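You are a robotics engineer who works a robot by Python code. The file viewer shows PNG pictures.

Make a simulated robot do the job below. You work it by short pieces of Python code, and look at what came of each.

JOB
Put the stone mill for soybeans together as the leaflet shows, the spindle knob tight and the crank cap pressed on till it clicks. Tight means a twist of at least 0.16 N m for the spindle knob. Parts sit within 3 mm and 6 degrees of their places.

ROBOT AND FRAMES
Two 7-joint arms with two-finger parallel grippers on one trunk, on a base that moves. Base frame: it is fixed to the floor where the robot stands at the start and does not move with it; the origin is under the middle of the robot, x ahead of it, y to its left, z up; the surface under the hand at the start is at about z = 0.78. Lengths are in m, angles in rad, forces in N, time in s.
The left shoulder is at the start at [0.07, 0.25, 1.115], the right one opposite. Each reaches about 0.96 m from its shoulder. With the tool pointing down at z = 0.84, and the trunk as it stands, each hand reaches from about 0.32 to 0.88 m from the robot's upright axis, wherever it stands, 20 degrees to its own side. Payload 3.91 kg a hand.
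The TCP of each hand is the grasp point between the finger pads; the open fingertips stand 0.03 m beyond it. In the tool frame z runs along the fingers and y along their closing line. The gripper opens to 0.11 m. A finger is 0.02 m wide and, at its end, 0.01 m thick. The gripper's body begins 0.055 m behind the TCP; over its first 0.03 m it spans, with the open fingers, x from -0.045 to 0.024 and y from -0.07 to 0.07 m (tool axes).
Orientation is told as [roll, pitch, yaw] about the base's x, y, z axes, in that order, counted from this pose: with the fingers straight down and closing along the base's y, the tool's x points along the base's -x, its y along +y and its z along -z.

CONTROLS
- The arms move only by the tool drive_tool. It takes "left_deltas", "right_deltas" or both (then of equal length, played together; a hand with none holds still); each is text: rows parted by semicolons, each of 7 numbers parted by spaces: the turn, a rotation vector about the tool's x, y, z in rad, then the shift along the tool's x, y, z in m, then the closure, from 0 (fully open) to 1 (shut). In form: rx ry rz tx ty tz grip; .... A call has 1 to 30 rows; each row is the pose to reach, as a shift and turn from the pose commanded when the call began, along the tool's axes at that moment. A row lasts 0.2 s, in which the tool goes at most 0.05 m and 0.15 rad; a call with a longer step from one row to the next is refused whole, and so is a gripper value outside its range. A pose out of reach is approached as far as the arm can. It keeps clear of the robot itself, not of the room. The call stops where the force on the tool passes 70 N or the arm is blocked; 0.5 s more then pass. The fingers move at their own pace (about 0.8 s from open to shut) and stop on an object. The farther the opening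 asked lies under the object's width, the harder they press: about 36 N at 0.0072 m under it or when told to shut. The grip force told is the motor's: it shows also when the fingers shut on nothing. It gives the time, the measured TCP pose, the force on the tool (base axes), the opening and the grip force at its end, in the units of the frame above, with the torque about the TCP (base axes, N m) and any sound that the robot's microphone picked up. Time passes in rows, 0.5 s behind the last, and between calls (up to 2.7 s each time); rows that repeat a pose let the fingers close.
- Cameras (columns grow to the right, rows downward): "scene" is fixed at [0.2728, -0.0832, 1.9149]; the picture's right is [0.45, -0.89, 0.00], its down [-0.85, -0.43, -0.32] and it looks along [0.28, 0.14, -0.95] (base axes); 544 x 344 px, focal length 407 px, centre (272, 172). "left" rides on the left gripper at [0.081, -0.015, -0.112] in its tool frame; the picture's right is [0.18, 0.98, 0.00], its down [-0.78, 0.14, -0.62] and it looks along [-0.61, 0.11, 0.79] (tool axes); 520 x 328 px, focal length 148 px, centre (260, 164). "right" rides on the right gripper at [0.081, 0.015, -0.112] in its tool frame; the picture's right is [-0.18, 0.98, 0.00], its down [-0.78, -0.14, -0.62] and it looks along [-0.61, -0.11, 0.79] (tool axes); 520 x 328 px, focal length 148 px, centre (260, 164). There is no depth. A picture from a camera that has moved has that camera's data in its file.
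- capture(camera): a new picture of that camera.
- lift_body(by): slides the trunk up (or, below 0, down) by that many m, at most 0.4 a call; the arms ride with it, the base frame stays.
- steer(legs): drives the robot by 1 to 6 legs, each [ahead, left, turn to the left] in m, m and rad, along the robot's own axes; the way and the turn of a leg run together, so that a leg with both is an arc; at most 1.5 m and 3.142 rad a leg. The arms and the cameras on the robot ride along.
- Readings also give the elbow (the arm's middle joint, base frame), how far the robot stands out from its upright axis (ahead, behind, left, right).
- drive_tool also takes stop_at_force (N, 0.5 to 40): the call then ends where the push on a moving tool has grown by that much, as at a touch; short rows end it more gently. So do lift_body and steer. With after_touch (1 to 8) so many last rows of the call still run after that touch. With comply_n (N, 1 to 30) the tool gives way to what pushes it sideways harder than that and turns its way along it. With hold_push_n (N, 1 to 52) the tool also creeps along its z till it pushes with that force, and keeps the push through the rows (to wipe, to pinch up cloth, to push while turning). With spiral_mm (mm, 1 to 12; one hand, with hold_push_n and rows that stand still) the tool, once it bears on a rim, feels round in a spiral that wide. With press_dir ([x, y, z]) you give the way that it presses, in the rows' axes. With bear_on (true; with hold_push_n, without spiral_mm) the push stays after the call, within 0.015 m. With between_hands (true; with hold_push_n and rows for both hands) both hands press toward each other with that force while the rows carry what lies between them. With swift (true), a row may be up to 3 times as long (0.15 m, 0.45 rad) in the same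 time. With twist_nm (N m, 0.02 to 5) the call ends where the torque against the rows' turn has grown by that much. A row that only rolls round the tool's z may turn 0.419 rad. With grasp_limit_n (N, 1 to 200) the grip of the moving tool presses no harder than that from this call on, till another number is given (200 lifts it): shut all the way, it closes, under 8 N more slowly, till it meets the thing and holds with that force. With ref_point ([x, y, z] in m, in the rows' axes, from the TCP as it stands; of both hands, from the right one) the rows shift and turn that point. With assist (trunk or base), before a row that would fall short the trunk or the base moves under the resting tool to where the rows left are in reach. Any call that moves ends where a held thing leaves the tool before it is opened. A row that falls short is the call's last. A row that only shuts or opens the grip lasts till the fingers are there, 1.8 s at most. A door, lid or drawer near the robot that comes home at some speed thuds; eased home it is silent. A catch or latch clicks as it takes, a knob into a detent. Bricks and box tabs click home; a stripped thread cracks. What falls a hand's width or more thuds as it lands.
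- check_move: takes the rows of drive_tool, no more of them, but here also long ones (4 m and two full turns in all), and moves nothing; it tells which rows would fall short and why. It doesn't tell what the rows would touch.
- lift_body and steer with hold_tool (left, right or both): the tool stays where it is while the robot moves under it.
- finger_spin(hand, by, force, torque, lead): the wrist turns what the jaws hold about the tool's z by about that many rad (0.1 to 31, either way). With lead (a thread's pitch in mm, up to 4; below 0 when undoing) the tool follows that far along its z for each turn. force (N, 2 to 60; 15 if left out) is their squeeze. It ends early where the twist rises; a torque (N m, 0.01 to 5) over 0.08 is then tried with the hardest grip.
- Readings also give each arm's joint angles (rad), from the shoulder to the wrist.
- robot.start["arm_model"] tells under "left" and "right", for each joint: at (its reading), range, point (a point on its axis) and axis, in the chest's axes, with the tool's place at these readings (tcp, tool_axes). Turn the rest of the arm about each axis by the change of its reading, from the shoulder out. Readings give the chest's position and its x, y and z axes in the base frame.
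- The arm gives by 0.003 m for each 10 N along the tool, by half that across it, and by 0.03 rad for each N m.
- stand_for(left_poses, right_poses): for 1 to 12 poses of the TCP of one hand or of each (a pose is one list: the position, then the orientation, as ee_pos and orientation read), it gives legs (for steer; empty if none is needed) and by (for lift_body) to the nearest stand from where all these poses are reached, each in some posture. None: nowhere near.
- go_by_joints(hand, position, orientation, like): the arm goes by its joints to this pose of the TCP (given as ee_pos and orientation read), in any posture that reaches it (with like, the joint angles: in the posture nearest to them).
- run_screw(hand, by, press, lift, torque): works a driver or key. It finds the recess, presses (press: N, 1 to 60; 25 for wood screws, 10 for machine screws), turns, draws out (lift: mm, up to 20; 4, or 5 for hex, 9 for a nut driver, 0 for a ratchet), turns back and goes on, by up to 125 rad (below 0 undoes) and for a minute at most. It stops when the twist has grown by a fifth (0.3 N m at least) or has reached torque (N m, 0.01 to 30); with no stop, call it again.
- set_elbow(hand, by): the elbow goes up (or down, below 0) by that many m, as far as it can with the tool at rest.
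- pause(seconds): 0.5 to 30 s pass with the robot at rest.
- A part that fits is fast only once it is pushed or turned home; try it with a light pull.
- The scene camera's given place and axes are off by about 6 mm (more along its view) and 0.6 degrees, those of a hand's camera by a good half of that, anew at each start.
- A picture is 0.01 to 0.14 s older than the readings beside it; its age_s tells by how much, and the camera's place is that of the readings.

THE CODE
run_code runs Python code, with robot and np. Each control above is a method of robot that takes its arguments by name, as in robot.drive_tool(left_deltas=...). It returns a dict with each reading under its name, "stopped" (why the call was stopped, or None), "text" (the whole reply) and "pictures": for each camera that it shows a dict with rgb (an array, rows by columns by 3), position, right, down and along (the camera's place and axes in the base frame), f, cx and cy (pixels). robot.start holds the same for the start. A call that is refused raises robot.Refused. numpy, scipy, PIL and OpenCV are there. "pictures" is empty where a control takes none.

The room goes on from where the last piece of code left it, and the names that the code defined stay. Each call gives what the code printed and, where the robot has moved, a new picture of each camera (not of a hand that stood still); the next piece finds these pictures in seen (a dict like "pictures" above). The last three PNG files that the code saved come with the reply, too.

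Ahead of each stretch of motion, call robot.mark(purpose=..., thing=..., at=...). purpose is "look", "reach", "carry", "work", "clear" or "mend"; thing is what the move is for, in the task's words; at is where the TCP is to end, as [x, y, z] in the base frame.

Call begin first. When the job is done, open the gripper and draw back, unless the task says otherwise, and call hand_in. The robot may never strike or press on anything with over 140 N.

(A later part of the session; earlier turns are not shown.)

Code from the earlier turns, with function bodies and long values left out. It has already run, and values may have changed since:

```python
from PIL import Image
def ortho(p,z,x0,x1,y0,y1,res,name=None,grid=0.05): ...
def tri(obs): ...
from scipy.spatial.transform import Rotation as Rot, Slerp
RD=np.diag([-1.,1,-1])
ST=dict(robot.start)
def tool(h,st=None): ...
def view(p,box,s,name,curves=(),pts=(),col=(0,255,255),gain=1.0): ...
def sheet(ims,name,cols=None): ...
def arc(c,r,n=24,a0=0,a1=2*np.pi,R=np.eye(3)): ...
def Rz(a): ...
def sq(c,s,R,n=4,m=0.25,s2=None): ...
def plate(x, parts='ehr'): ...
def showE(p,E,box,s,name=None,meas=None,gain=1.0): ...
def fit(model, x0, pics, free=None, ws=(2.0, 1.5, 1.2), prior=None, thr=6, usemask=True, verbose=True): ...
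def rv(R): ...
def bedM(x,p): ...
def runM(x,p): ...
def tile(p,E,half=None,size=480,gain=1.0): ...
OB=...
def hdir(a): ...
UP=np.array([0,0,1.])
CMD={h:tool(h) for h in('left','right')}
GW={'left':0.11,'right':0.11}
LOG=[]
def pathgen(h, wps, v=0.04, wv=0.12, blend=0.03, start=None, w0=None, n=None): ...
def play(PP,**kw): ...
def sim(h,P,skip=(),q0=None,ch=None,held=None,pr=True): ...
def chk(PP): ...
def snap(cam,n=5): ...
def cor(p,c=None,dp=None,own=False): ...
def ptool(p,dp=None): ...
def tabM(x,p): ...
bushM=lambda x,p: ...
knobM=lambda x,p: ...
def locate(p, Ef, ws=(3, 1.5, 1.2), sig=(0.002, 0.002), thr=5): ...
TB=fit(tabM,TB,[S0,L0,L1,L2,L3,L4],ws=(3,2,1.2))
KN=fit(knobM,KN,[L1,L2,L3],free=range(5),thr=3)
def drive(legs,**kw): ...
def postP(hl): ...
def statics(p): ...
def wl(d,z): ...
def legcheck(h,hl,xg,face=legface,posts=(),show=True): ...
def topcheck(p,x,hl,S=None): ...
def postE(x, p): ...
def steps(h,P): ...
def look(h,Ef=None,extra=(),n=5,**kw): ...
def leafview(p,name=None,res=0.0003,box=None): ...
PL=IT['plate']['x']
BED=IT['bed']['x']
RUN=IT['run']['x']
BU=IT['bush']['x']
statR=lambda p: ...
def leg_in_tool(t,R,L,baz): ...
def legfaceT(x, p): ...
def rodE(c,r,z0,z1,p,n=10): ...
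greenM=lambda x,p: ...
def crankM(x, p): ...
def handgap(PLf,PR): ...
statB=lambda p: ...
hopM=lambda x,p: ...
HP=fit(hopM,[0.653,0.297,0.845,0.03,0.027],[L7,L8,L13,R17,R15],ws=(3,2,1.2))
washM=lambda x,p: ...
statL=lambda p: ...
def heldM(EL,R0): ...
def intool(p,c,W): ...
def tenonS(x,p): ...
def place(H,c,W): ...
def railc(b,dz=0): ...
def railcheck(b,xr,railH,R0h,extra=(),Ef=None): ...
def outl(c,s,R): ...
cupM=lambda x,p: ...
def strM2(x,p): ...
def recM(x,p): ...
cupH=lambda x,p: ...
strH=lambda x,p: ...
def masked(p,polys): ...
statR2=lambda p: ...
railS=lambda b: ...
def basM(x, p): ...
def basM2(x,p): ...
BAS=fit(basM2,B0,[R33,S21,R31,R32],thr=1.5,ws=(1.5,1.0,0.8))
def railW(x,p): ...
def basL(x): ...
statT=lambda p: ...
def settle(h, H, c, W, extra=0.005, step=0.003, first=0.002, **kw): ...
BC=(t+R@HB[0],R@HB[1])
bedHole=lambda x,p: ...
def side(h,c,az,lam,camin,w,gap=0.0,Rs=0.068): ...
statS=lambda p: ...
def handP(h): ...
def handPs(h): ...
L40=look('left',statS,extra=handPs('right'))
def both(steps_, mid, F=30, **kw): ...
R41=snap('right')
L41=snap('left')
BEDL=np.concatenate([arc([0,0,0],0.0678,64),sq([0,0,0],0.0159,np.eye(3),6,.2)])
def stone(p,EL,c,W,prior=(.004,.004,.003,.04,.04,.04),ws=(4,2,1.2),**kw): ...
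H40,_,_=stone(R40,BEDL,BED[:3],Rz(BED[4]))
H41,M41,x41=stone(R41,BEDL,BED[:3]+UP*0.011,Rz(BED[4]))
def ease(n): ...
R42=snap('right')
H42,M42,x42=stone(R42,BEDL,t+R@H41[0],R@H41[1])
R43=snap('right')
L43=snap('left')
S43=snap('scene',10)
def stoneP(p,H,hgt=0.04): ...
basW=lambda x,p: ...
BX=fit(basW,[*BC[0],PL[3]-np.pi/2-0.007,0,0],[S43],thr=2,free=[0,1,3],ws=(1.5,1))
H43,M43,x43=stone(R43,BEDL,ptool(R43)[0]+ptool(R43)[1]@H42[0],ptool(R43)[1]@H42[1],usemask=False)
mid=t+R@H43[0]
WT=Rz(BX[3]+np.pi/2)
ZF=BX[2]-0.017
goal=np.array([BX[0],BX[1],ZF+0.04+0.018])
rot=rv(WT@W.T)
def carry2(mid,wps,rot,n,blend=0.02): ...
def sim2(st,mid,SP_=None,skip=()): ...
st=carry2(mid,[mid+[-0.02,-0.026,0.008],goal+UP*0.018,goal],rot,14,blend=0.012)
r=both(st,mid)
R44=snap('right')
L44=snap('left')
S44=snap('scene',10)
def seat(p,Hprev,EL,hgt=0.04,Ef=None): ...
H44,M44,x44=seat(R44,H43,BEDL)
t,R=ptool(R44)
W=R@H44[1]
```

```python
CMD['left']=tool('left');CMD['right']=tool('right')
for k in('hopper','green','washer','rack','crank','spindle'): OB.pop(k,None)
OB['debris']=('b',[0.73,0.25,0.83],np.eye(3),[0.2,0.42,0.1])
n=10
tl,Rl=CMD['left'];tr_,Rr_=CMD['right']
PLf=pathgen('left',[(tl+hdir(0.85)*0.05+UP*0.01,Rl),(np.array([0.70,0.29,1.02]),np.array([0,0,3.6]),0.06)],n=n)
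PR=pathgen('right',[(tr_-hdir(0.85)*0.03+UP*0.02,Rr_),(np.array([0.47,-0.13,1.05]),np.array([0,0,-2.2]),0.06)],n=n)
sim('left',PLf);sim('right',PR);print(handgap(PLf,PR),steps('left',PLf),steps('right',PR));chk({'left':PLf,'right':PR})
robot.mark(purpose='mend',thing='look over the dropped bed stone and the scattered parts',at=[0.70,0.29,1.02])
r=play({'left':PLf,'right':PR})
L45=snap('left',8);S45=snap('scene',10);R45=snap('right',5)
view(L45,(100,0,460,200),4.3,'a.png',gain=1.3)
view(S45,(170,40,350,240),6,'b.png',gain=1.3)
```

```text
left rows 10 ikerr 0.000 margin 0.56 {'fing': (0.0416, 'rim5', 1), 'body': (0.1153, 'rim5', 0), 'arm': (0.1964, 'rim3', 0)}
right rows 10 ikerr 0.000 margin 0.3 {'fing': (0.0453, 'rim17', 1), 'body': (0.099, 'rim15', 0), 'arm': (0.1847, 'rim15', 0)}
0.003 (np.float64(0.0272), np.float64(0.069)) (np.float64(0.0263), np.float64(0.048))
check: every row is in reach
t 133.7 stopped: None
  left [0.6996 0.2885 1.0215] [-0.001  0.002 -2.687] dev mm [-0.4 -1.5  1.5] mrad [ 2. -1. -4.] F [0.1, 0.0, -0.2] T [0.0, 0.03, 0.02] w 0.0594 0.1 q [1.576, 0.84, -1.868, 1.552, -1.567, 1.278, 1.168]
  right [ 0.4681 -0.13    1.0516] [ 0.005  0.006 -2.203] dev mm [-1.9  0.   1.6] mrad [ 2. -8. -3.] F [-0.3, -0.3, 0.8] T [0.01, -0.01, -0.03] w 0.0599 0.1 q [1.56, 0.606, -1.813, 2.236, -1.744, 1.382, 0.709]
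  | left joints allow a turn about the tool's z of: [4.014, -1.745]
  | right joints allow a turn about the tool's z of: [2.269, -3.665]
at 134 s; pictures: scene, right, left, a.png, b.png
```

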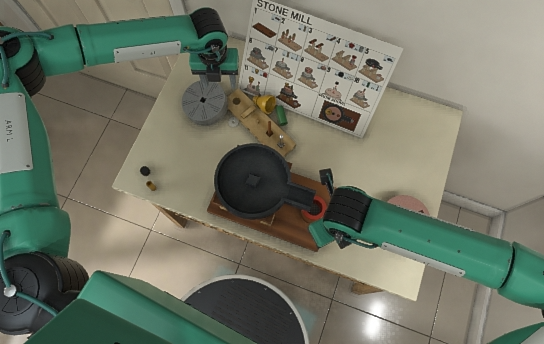

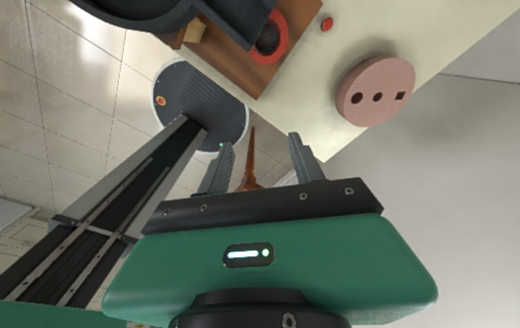

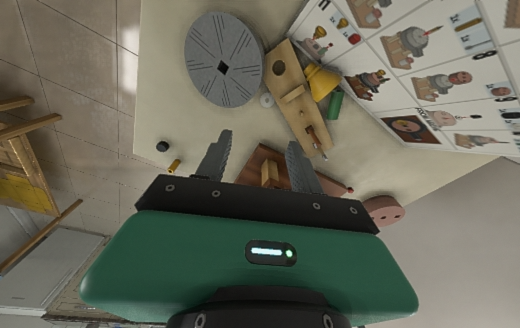

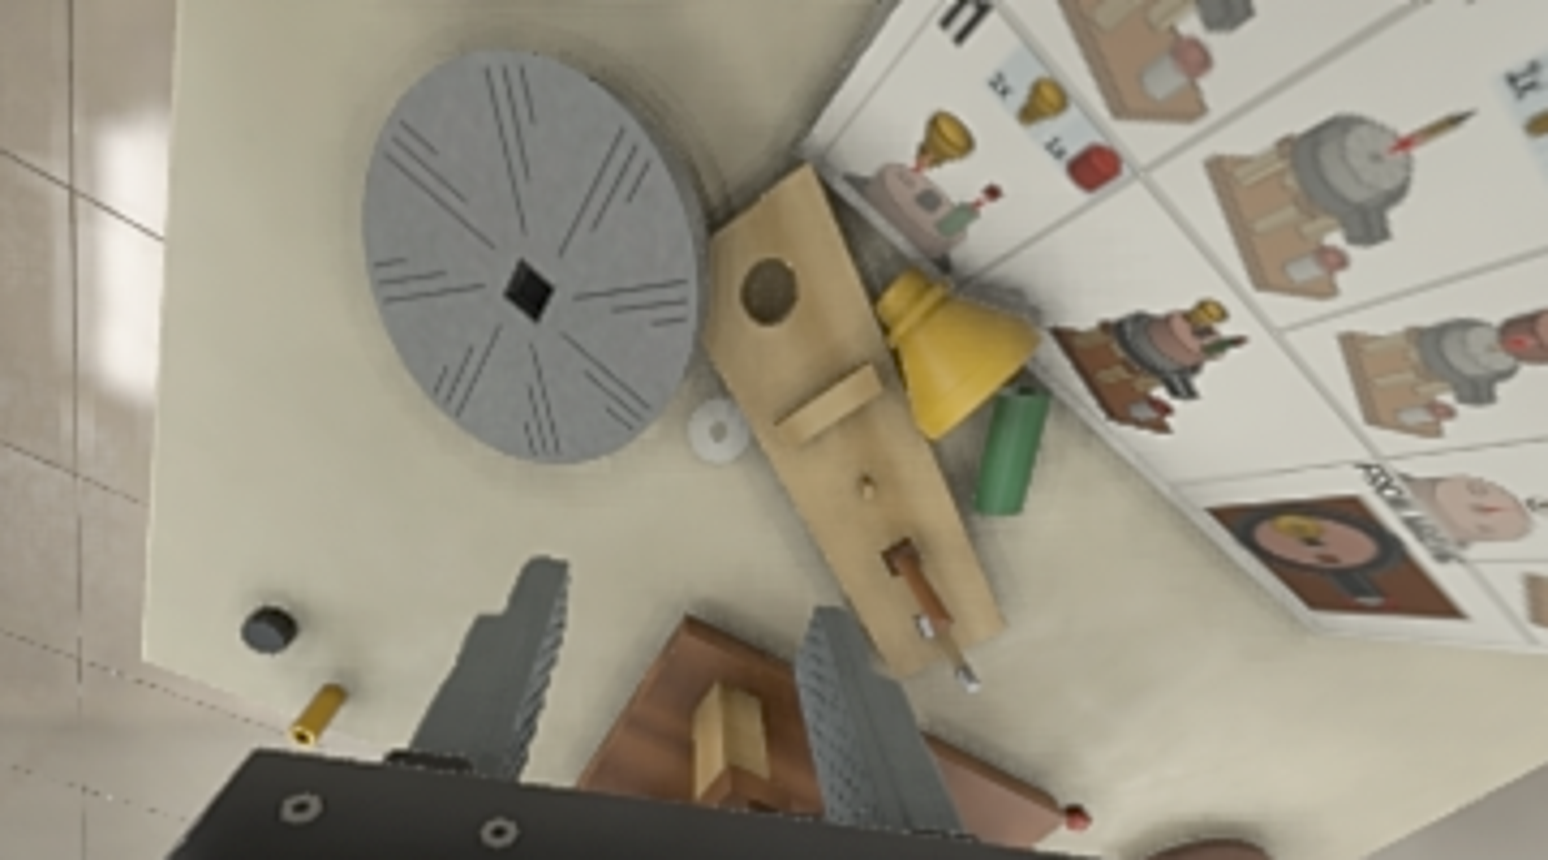

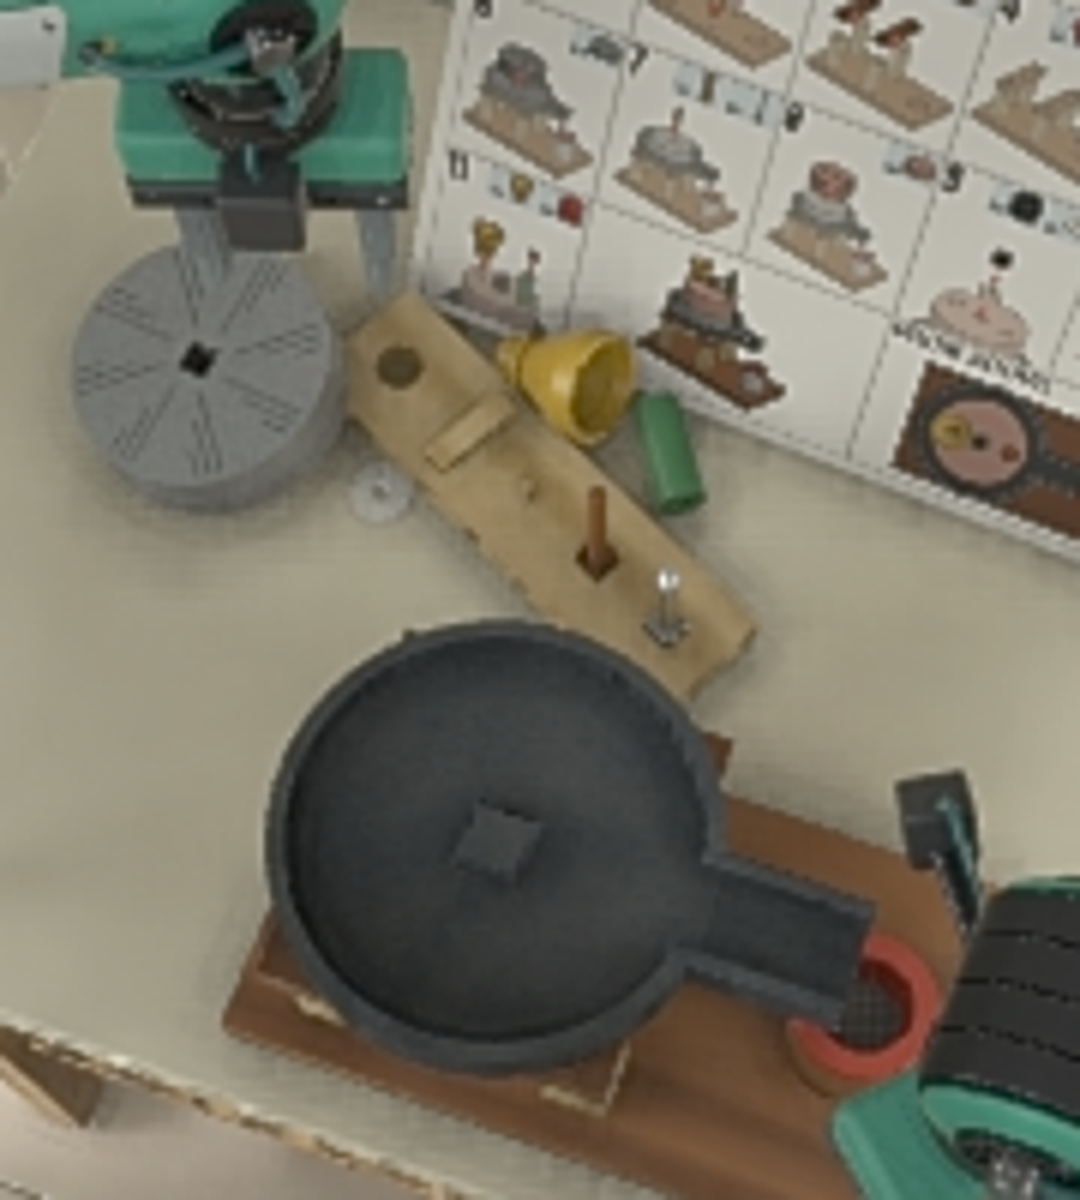

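```python
for k in 'BED RUN BU KN CR SP GR HP WS BX BAS PL TB AZ WB LAM CIN MID'.split(): print(k,globals()[k])
for k,v in OB.items(): print(k,v[0],[np.round(a,3).tolist() if np.ndim(a)<2 else 'R' for a in v[1:]])
print(ST['text'])
```

```text
BED [0.8147 0.4088 0.8194 0.0678 0.171  0.0158]
RUN [ 0.6434 -0.3058  0.8282  0.0679 -0.756   0.0086  0.0427  0.0114  0.0461  0.0152]
BU [0.4082 0.3756 0.8289 0.0085 0.0049 0.782 ]
KN [0.4407 0.4227 0.7985 0.0131 0.7822]
CR [ 0.6714  0.1478  0.8729  0.0046  0.8039  0.0165  0.1266 -0.0056 -0.0075]
SP [ 0.6769  0.0983  0.8643  0.0037  0.8006  0.0164  0.1178  0.005  -0.0105]
GR [0.6654 0.1974 0.8555 0.0128 0.0051 0.7978]
HP [0.6534 0.2964 0.8463 0.0287 0.0251]
WS [0.66   0.242  0.8086 0.0161 0.0046]
BX [ 0.5239  0.1008  0.9445 -1.4525  0.      0.    ]
BAS [ 0.8532 -0.2399  0.812   0.0975  0.0894  0.1914  0.8025  0.0293  0.1614  0.0257  0.0184  0.7947]
PL [0.5245 0.1003 0.8073 0.1223 0.1198 0.0203 0.1698 0.0299 0.0948 0.1098 0.2198 0.7834]
TB [0.3543 0.4903 0.7775 0.1168]
AZ 0.9
WB 0.046
LAM {'left': 0.17, 'right': 0.38}
CIN {'left': 0, 'right': 1}
MID {'left': 2.15, 'right': -1.9}
table b [[0.709, 0.067, 0.74], 'R', [0.6, 0.91, 0.08]]
wall b [[1.521, 0.176, 1.0], 'R', [1, 6, 3]]
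rwall b [[0.6, -1.42, 1.0], 'R', [3, 1, 3]]
leaf b [[0.884, 0.114, 0.909], 'R', [0.421, 0.301, 0.01]]
plate b [[0.531, 0.046, 0.794], 'R', [0.19, 0.33, 0.026]]
runner c [[0.646, -0.31], 0.068, 0.78, 0.822]
cap c [[0.642, -0.136], 0.009, 0.78, 0.795]
bush c [[0.411, 0.376], 0.009, 0.78, 0.825]
knob c [[0.443, 0.421], 0.015, 0.78, 0.797]
post-11 b [[0.457, 0.153, 0.857], 'R', [0.03, 0.03, 0.1]]
post11 b [[0.577, 0.168, 0.857], 'R', [0.03, 0.03, 0.1]]
post-1-1 b [[0.472, 0.033, 0.857], 'R', [0.03, 0.03, 0.1]]
post1-1 b [[0.591, 0.048, 0.857], 'R', [0.03, 0.03, 0.1]]
railR b [[0.532, 0.041, 0.905], 'R', [0.17, 0.038, 0.028]]
railL b [[0.517, 0.16, 0.905], 'R', [0.17, 0.038, 0.028]]
cup c [[0.545, -0.068], 0.032, 0.79, 0.876]
basin c [[0.524, 0.101], 0.098, 0.912, 0.927]
rim0 b [[0.618, 0.101, 0.929], 'R', [0.008, 0.026, 0.032]]
rim1 b [[0.614, 0.125, 0.929], 'R', [0.008, 0.026, 0.032]]
rim2 b [[0.605, 0.147, 0.929], 'R', [0.008, 0.026, 0.032]]
rim3 b [[0.59, 0.167, 0.929], 'R', [0.008, 0.026, 0.032]]
rim4 b [[0.571, 0.182, 0.929], 'R', [0.008, 0.026, 0.032]]
rim5 b [[0.548, 0.191, 0.929], 'R', [0.008, 0.026, 0.032]]
rim6 b [[0.524, 0.194, 0.929], 'R', [0.008, 0.026, 0.032]]
rim7 b [[0.5, 0.191, 0.929], 'R', [0.008, 0.026, 0.032]]
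rim8 b [[0.477, 0.182, 0.929], 'R', [0.008, 0.026, 0.032]]
rim9 b [[0.458, 0.167, 0.929], 'R', [0.008, 0.026, 0.032]]
rim10 b [[0.443, 0.147, 0.929], 'R', [0.008, 0.026, 0.032]]
rim11 b [[0.434, 0.125, 0.929], 'R', [0.008, 0.026, 0.032]]
rim12 b [[0.431, 0.101, 0.929], 'R', [0.008, 0.026, 0.032]]
rim13 b [[0.434, 0.076, 0.929], 'R', [0.008, 0.026, 0.032]]
rim14 b [[0.443, 0.054, 0.929], 'R', [0.008, 0.026, 0.032]]
rim15 b [[0.458, 0.034, 0.929], 'R', [0.008, 0.026, 0.032]]
rim16 b [[0.477, 0.02, 0.929], 'R', [0.008, 0.026, 0.032]]
rim17 b [[0.5, 0.01, 0.929], 'R', [0.008, 0.026, 0.032]]
rim18 b [[0.524, 0.007, 0.929], 'R', [0.008, 0.026, 0.032]]
rim19 b [[0.548, 0.01, 0.929], 'R', [0.008, 0.026, 0.032]]
rim20 b [[0.571, 0.02, 0.929], 'R', [0.008, 0.026, 0.032]]
rim21 b [[0.59, 0.034, 0.929], 'R', [0.008, 0.026, 0.032]]
rim22 b [[0.605, 0.054, 0.929], 'R', [0.008, 0.026, 0.032]]
rim23 b [[0.614, 0.076, 0.929], 'R', [0.008, 0.026, 0.032]]
spout b [[0.54, -0.026, 0.929], 'R', [0.068, 0.052, 0.032]]
debris b [[0.73, 0.25, 0.83], 'R', [0.2, 0.42, 0.1]]
time: 133.7
left_ee_pos: [0.6996, 0.2885, 1.0215]
left_orientation: [-0.001, 0.002, -2.687]
left_force: [0.1, 0.0, -0.2]
left_torque: [0.0, 0.03, 0.02]
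left_grip_width: 0.0594
left_finger_force: 0.1
left_joint angles: [1.576, 0.84, -1.868, 1.552, -1.567, 1.278, 1.168]
left_elbow: [0.4157, 0.5054, 1.3193]
right_ee_pos: [0.4681, -0.13, 1.0516]
right_orientation: [0.005, 0.006, -2.203]
right_force: [-0.3, -0.3, 0.8]
right_torque: [0.01, -0.01, -0.03]
right_grip_width: 0.0599
right_finger_force: 0.1
right_joint angles: [1.56, 0.606, -1.813, 2.236, -1.744, 1.382, 0.709]
right_elbow: [0.4705, -0.4926, 1.3164]
left joints allow a turn about the tool's z of: [4.014, -1.745]
right joints allow a turn about the tool's z of: [2.269, -3.665]
trunk travel left (down, up): [-0.762, 0.178]
robot x, y, heading: [0.061, -0.031, -0.005]
stands out: [0.73, 0.29, 0.617, 0.536]
chest position: [0.065, -0.0301, 1.3228]
chest axes: [[1.0, -0.0024, -0.004], [0.0024, 1.0, -0.0007], [0.004, 0.0007, 1.0]]
at 134 s; pictures: none, as the robot has not moved
```

```python
Image.fromarray(S45['rgb']).resize((1632,1032),Image.LANCZOS).save('a.png')
Image.fromarray(L45['rgb']).resize((1560,984),Image.LANCZOS).save('b.png')
Image.fromarray(R45['rgb']).resize((1560,984),Image.LANCZOS).save('c.png')
```

```text
at 134 s; pictures: a.png, b.png, c.png
```

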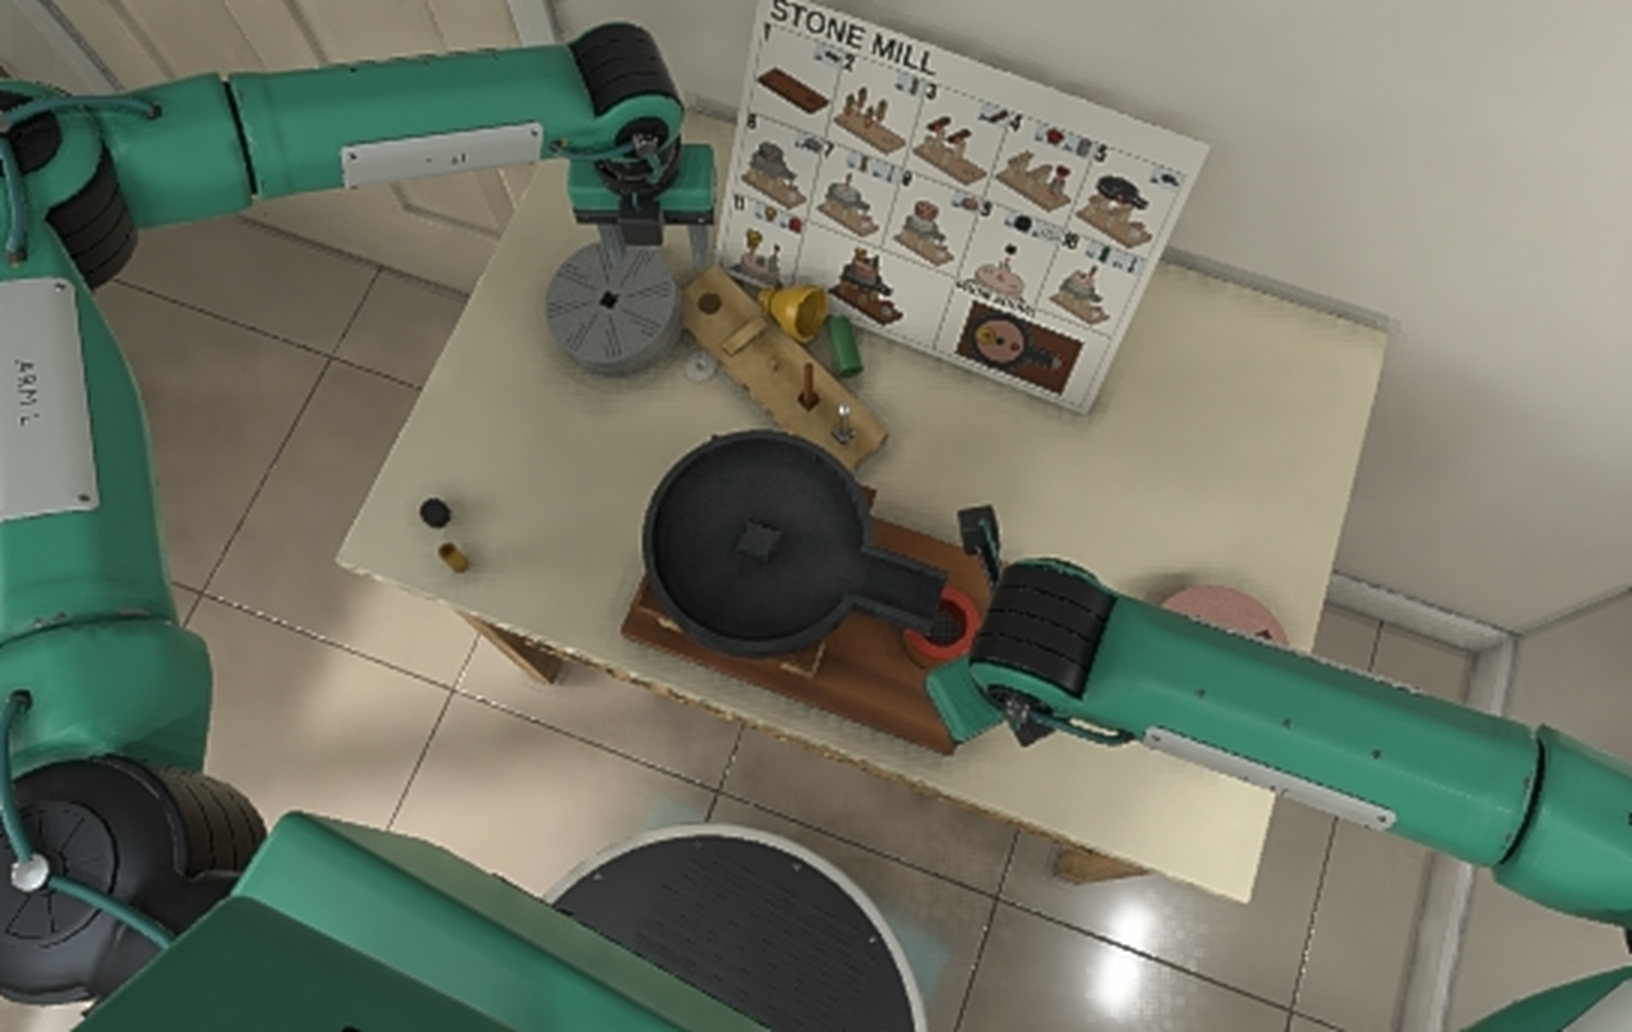

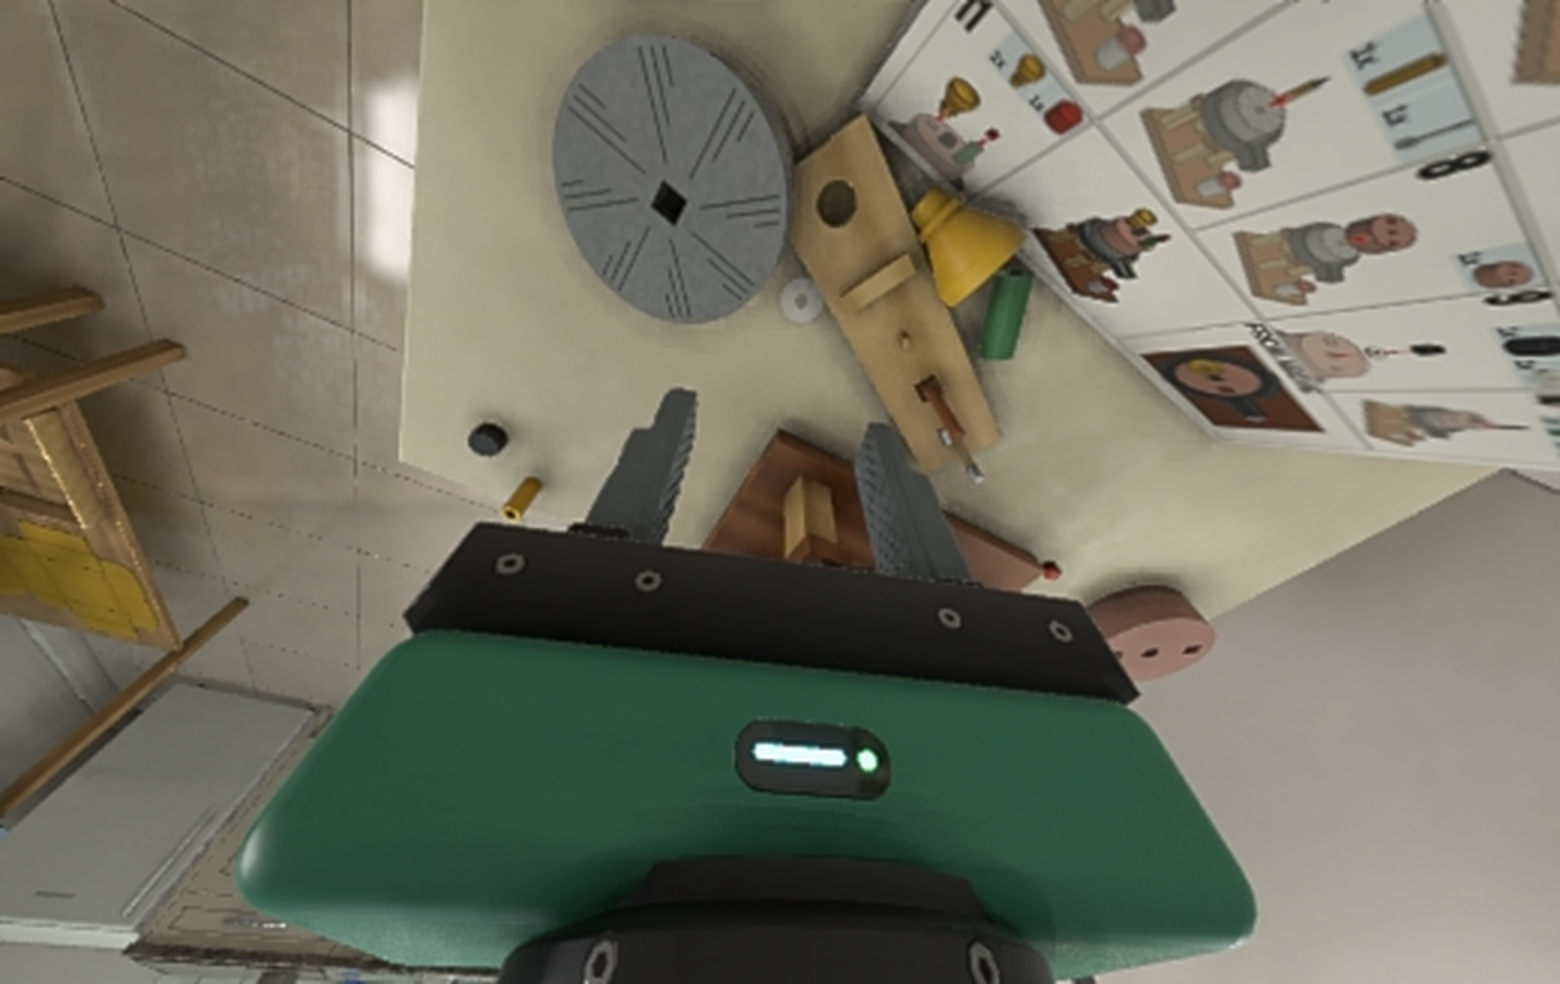

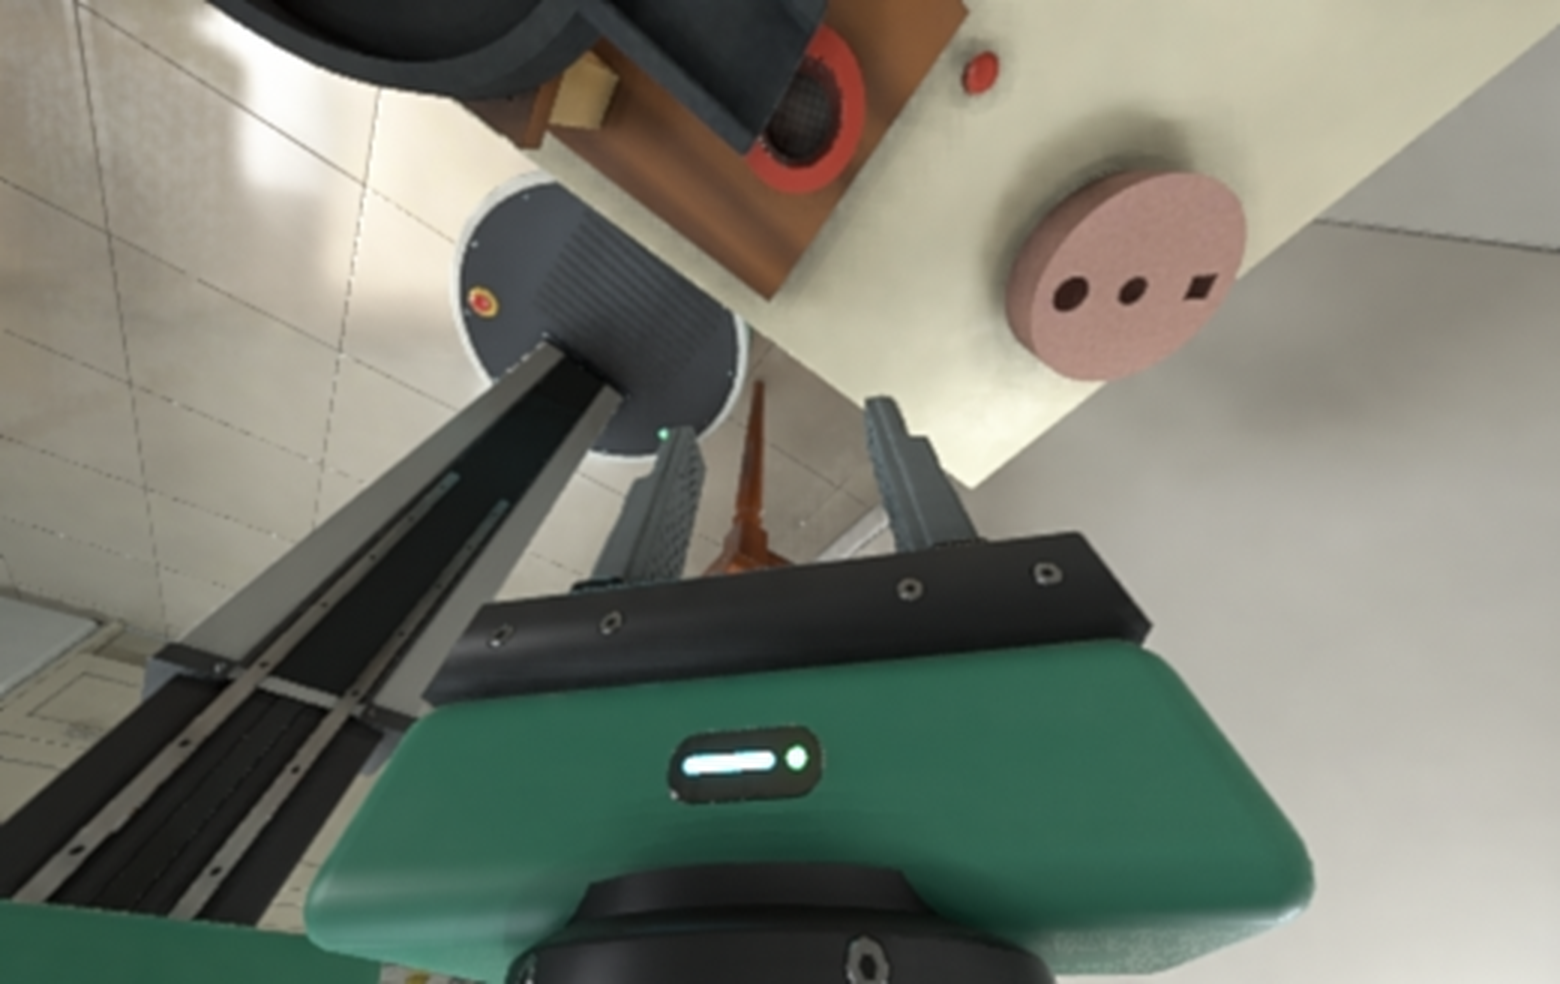

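```python
np.set_printoptions(precision=4,suppress=True,linewidth=180)
for l in LOG[-10:]:
    print(l['time'],l['stopped'])
    for h in('left','right'): print('   ',h,l[h+'_ee_pos'],l[h+'_orientation'],'F',l[h+'_force'],'T',l[h+'_torque'],'w',l[h+'_grip_width'],l[h+'_finger_force'])
print(BEDL.shape)
```

```text
111.6 stopped in row 7 (right hand): the force on the tool changed by as much as was asked; the commanded pose now lies on the row's line, as far along as the tool got
    left [0.5993, 0.3595, 0.9994] [0.003, 0.0, -2.687] F [-0.2, 0.9, 0.3] T [0.0, 0.0, 0.04] w 0.0802 0.1
    right [0.5221, 0.1012, 0.9581] [0.019, -0.003, -3.022] F [0.7, -0.7, -11.5] T [0.33, -0.12, -0.07] w 0.0297 35.5
112.3 None
    left [0.5985, 0.36, 0.9993] [0.003, 0.002, -2.687] F [0.1, -0.2, 0.1] T [0.04, -0.02, 0.0] w 0.0802 0.0
    right [0.5223, 0.1008, 0.9578] [0.015, -0.001, -3.023] F [-2.5, -1.2, -1.6] T [0.45, -0.06, -0.03] w 0.0297 35.9
117.3 None
    left [0.869, 0.4749, 0.8684] [0.009, -0.168, -2.248] F [-0.2, -0.2, -0.4] T [0.04, -0.01, -0.04] w 0.0462 0.0
    right [0.7565, 0.3333, 0.8596] [0.001, 0.376, -2.243] F [-0.5, -0.2, 0.6] T [0.04, 0.04, 0.01] w 0.0459 0.0
118.8 None
    left [0.8645, 0.4724, 0.8378] [0.001, -0.166, -2.238] F [-0.5, 0.1, -0.4] T [0.0, -0.02, 0.01] w 0.0462 0.0
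    right [0.7622, 0.3421, 0.8333] [0.007, 0.38, -2.24] F [0.6, -0.1, 0.4] T [0.05, 0.0, -0.02] w 0.0459 0.0
122.1 None
    left [0.8615, 0.4723, 0.8513] [0.001, -0.13, -2.219] F [20.9, 22.8, -5.7] T [0.77, -0.61, 0.35] w 0.0471 2.7
    right [0.7637, 0.3473, 0.8414] [0.008, 0.336, -2.236] F [-20.4, -22.9, -9.1] T [-0.73, 0.58, 0.09] w 0.0472 5.6
124.0 None
    left [0.8328, 0.4725, 0.9123] [-0.006, -0.184, -2.214] F [21.0, 23.1, -7.4] T [0.81, -0.55, 0.37] w 0.0471 2.5
    right [0.7351, 0.3474, 0.9109] [0.003, 0.29, -2.234] F [-22.0, -22.7, -7.4] T [-0.78, 0.54, 0.06] w 0.0472 5.7
125.8 None
    left [0.8332, 0.4739, 1.0132] [-0.005, -0.185, -2.218] F [20.9, 22.3, -6.4] T [0.78, -0.53, 0.48] w 0.0472 3.3
    right [0.7351, 0.3473, 1.0097] [0.001, 0.289, -2.235] F [-20.3, -22.1, -7.4] T [-0.75, 0.51, 0.04] w 0.0472 5.6
127.7 None
    left [0.7288, 0.3695, 1.0141] [-0.001, -0.181, -2.222] F [20.6, 20.8, -6.8] T [0.78, -0.56, 0.49] w 0.0472 3.3
    right [0.6302, 0.2436, 1.0106] [0.003, 0.291, -2.241] F [-21.2, -21.2, -7.1] T [-0.71, 0.54, 0.05] w 0.0472 6.5
130.9 None
    left [0.5408, 0.1292, 1.01] [0.004, -0.228, -2.296] F [-0.1, -0.2, -0.4] T [-0.01, 0.0, 0.04] w 0.0465 0.1
    right [0.4995, 0.076, 1.0004] [0.005, 0.325, -2.295] F [0.6, 0.2, -0.1] T [0.01, 0.0, -0.01] w 0.0458 0.2
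133.7 None
    left [0.6996, 0.2885, 1.0215] [-0.001, 0.002, -2.687] F [0.1, 0.0, -0.2] T [0.0, 0.03, 0.02] w 0.0594 0.1
    right [0.4681, -0.13, 1.0516] [0.005, 0.006, -2.203] F [-0.3, -0.3, 0.8] T [0.01, -0.01, -0.03] w 0.0599 0.1
(88, 2, 3)
at 134 s; pictures: none, as the robot has not moved
```

```python
for H_ in (H40,H41,H42,H43,H44): print(np.round(H_[0]*1e3,1),np.round(rv(H_[1]@H40[1].T)*1e3))
statN=lambda p:np.concatenate([basW(BX,p),plate(PL)[88:],runM(RUN,p),bushM(BU,p),knobM(KN,p)])
masked(L45,[]); locate(L45,lambda p:np.concatenate([plate(PL)[88:],bushM(BU,p),knobM(KN,p),tabM(TB,p)]),thr=4)
x=fit(bedM,[0.705,0.385,0.8194,0.0678,0.6,0.0158],[S45,L45],free=[0,1],ws=(6,3,1.5))
best=[]
for y0 in np.arange(0,1.57,0.2):
    xx=fit(bedHole,[x[0],x[1],y0,0.0158],[S45,L45],free=[2],ws=(1.5,1.2))
xb=fit(basW,BX,[S45],free=[0,1,3])
sheet([tile(S45,bedM(x,S45)),tile(L45,bedM(x,L45)),tile(S45,basW(BX,S45))],'a.png')
```

```text
[73.7  0.3 44.2] [0. 0. 0.]
[73.3  0.5 37.9] [ 1. 98.  4.]
[73.2  0.5 38.4] [  4. 103.   1.]
[73.1  0.5 38.8] [-1. 96.  3.]
[72.9  0.1 42.1] [-26. 101. -25.]
dp [-0.1  1.   1.8  0.8 -0.7 -0.4] n 84 med 0.14
n [60, 54] med px 0.419 x [0.707  0.3745 0.8194 0.0678 0.6    0.0158]
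n [24, 15] med px 0.649 x [0.707  0.3745 0.0792 0.0158]
n [24, 16] med px 0.624 x [0.707  0.3745 0.1527 0.0158]
n [23, 16] med px 0.61 x [0.707  0.3745 0.5289 0.0158]
n [23, 13] med px 0.498 x [0.707  0.3745 0.6766 0.0158]
n [22, 15] med px 0.581 x [0.707  0.3745 0.6721 0.0158]
n [24, 13] med px 0.642 x [0.707  0.3745 0.9171 0.0158]
n [24, 15] med px 0.678 x [0.707  0.3745 1.1771 0.0158]
n [24, 15] med px 0.685 x [0.707  0.3745 1.3561 0.0158]
n [133] med px 0.101 x [ 0.5233  0.1003  0.9445 -1.4464  0.      0.    ]
at 134 s; pictures: a.png
```

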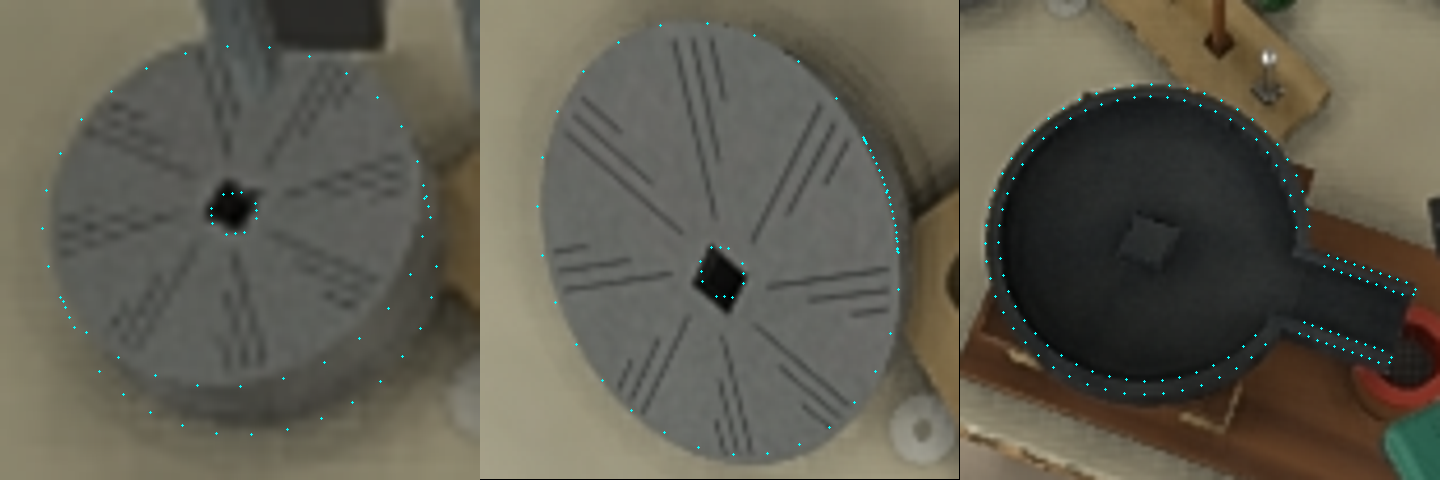

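```python
def bed6(x,p):
    R=Rot.from_rotvec([x[4],x[5],0]).as_matrix()@Rz(x[3]); E=np.concatenate([arc([0,0,0],0.0678,48),sq([0,0,0],0.0158,np.eye(3),5,.2)])
    return E@R.T+x[:3]
X,e=tri([(cor(S45),(609/3,300/3)),(cor(L45),(668/3,203/3))]); print(X,e)
for y0 in (0.0,0.2,1.3):
    x=fit(bed6,[*X,y0,0,0],[S45,L45],ws=(3,2,1.2))
B6=x
sheet([tile(S45,bed6(x,S45)),tile(L45,bed6(x,L45))],'a.png')
ims=[view(p,(100,0,420,200),2.4,None) for p in (R41,R42,R43,R44)]; sheet(ims,'b.png',2)
ims=[view(p,(100,0,420,200),2.4,None) for p in (L40,L41,L43,L44)]; sheet(ims,'c.png',2)
```

```text
[0.7058 0.3734 0.828 ] [array([-0.1, -0. ]), array([0.1, 0. ])]
n [63, 66] med px 0.17 x [ 0.7062  0.3725  0.8295 -0.0098 -0.0995 -0.0943]
n [64, 66] med px 0.219 x [ 0.7062  0.3724  0.8295  0.1093 -0.0972 -0.0916]
n [63, 68] med px 0.219 x [ 0.7064  0.3724  0.83    1.3969 -0.0934 -0.0952]
at 134 s; pictures: a.png, b.png, c.png
```

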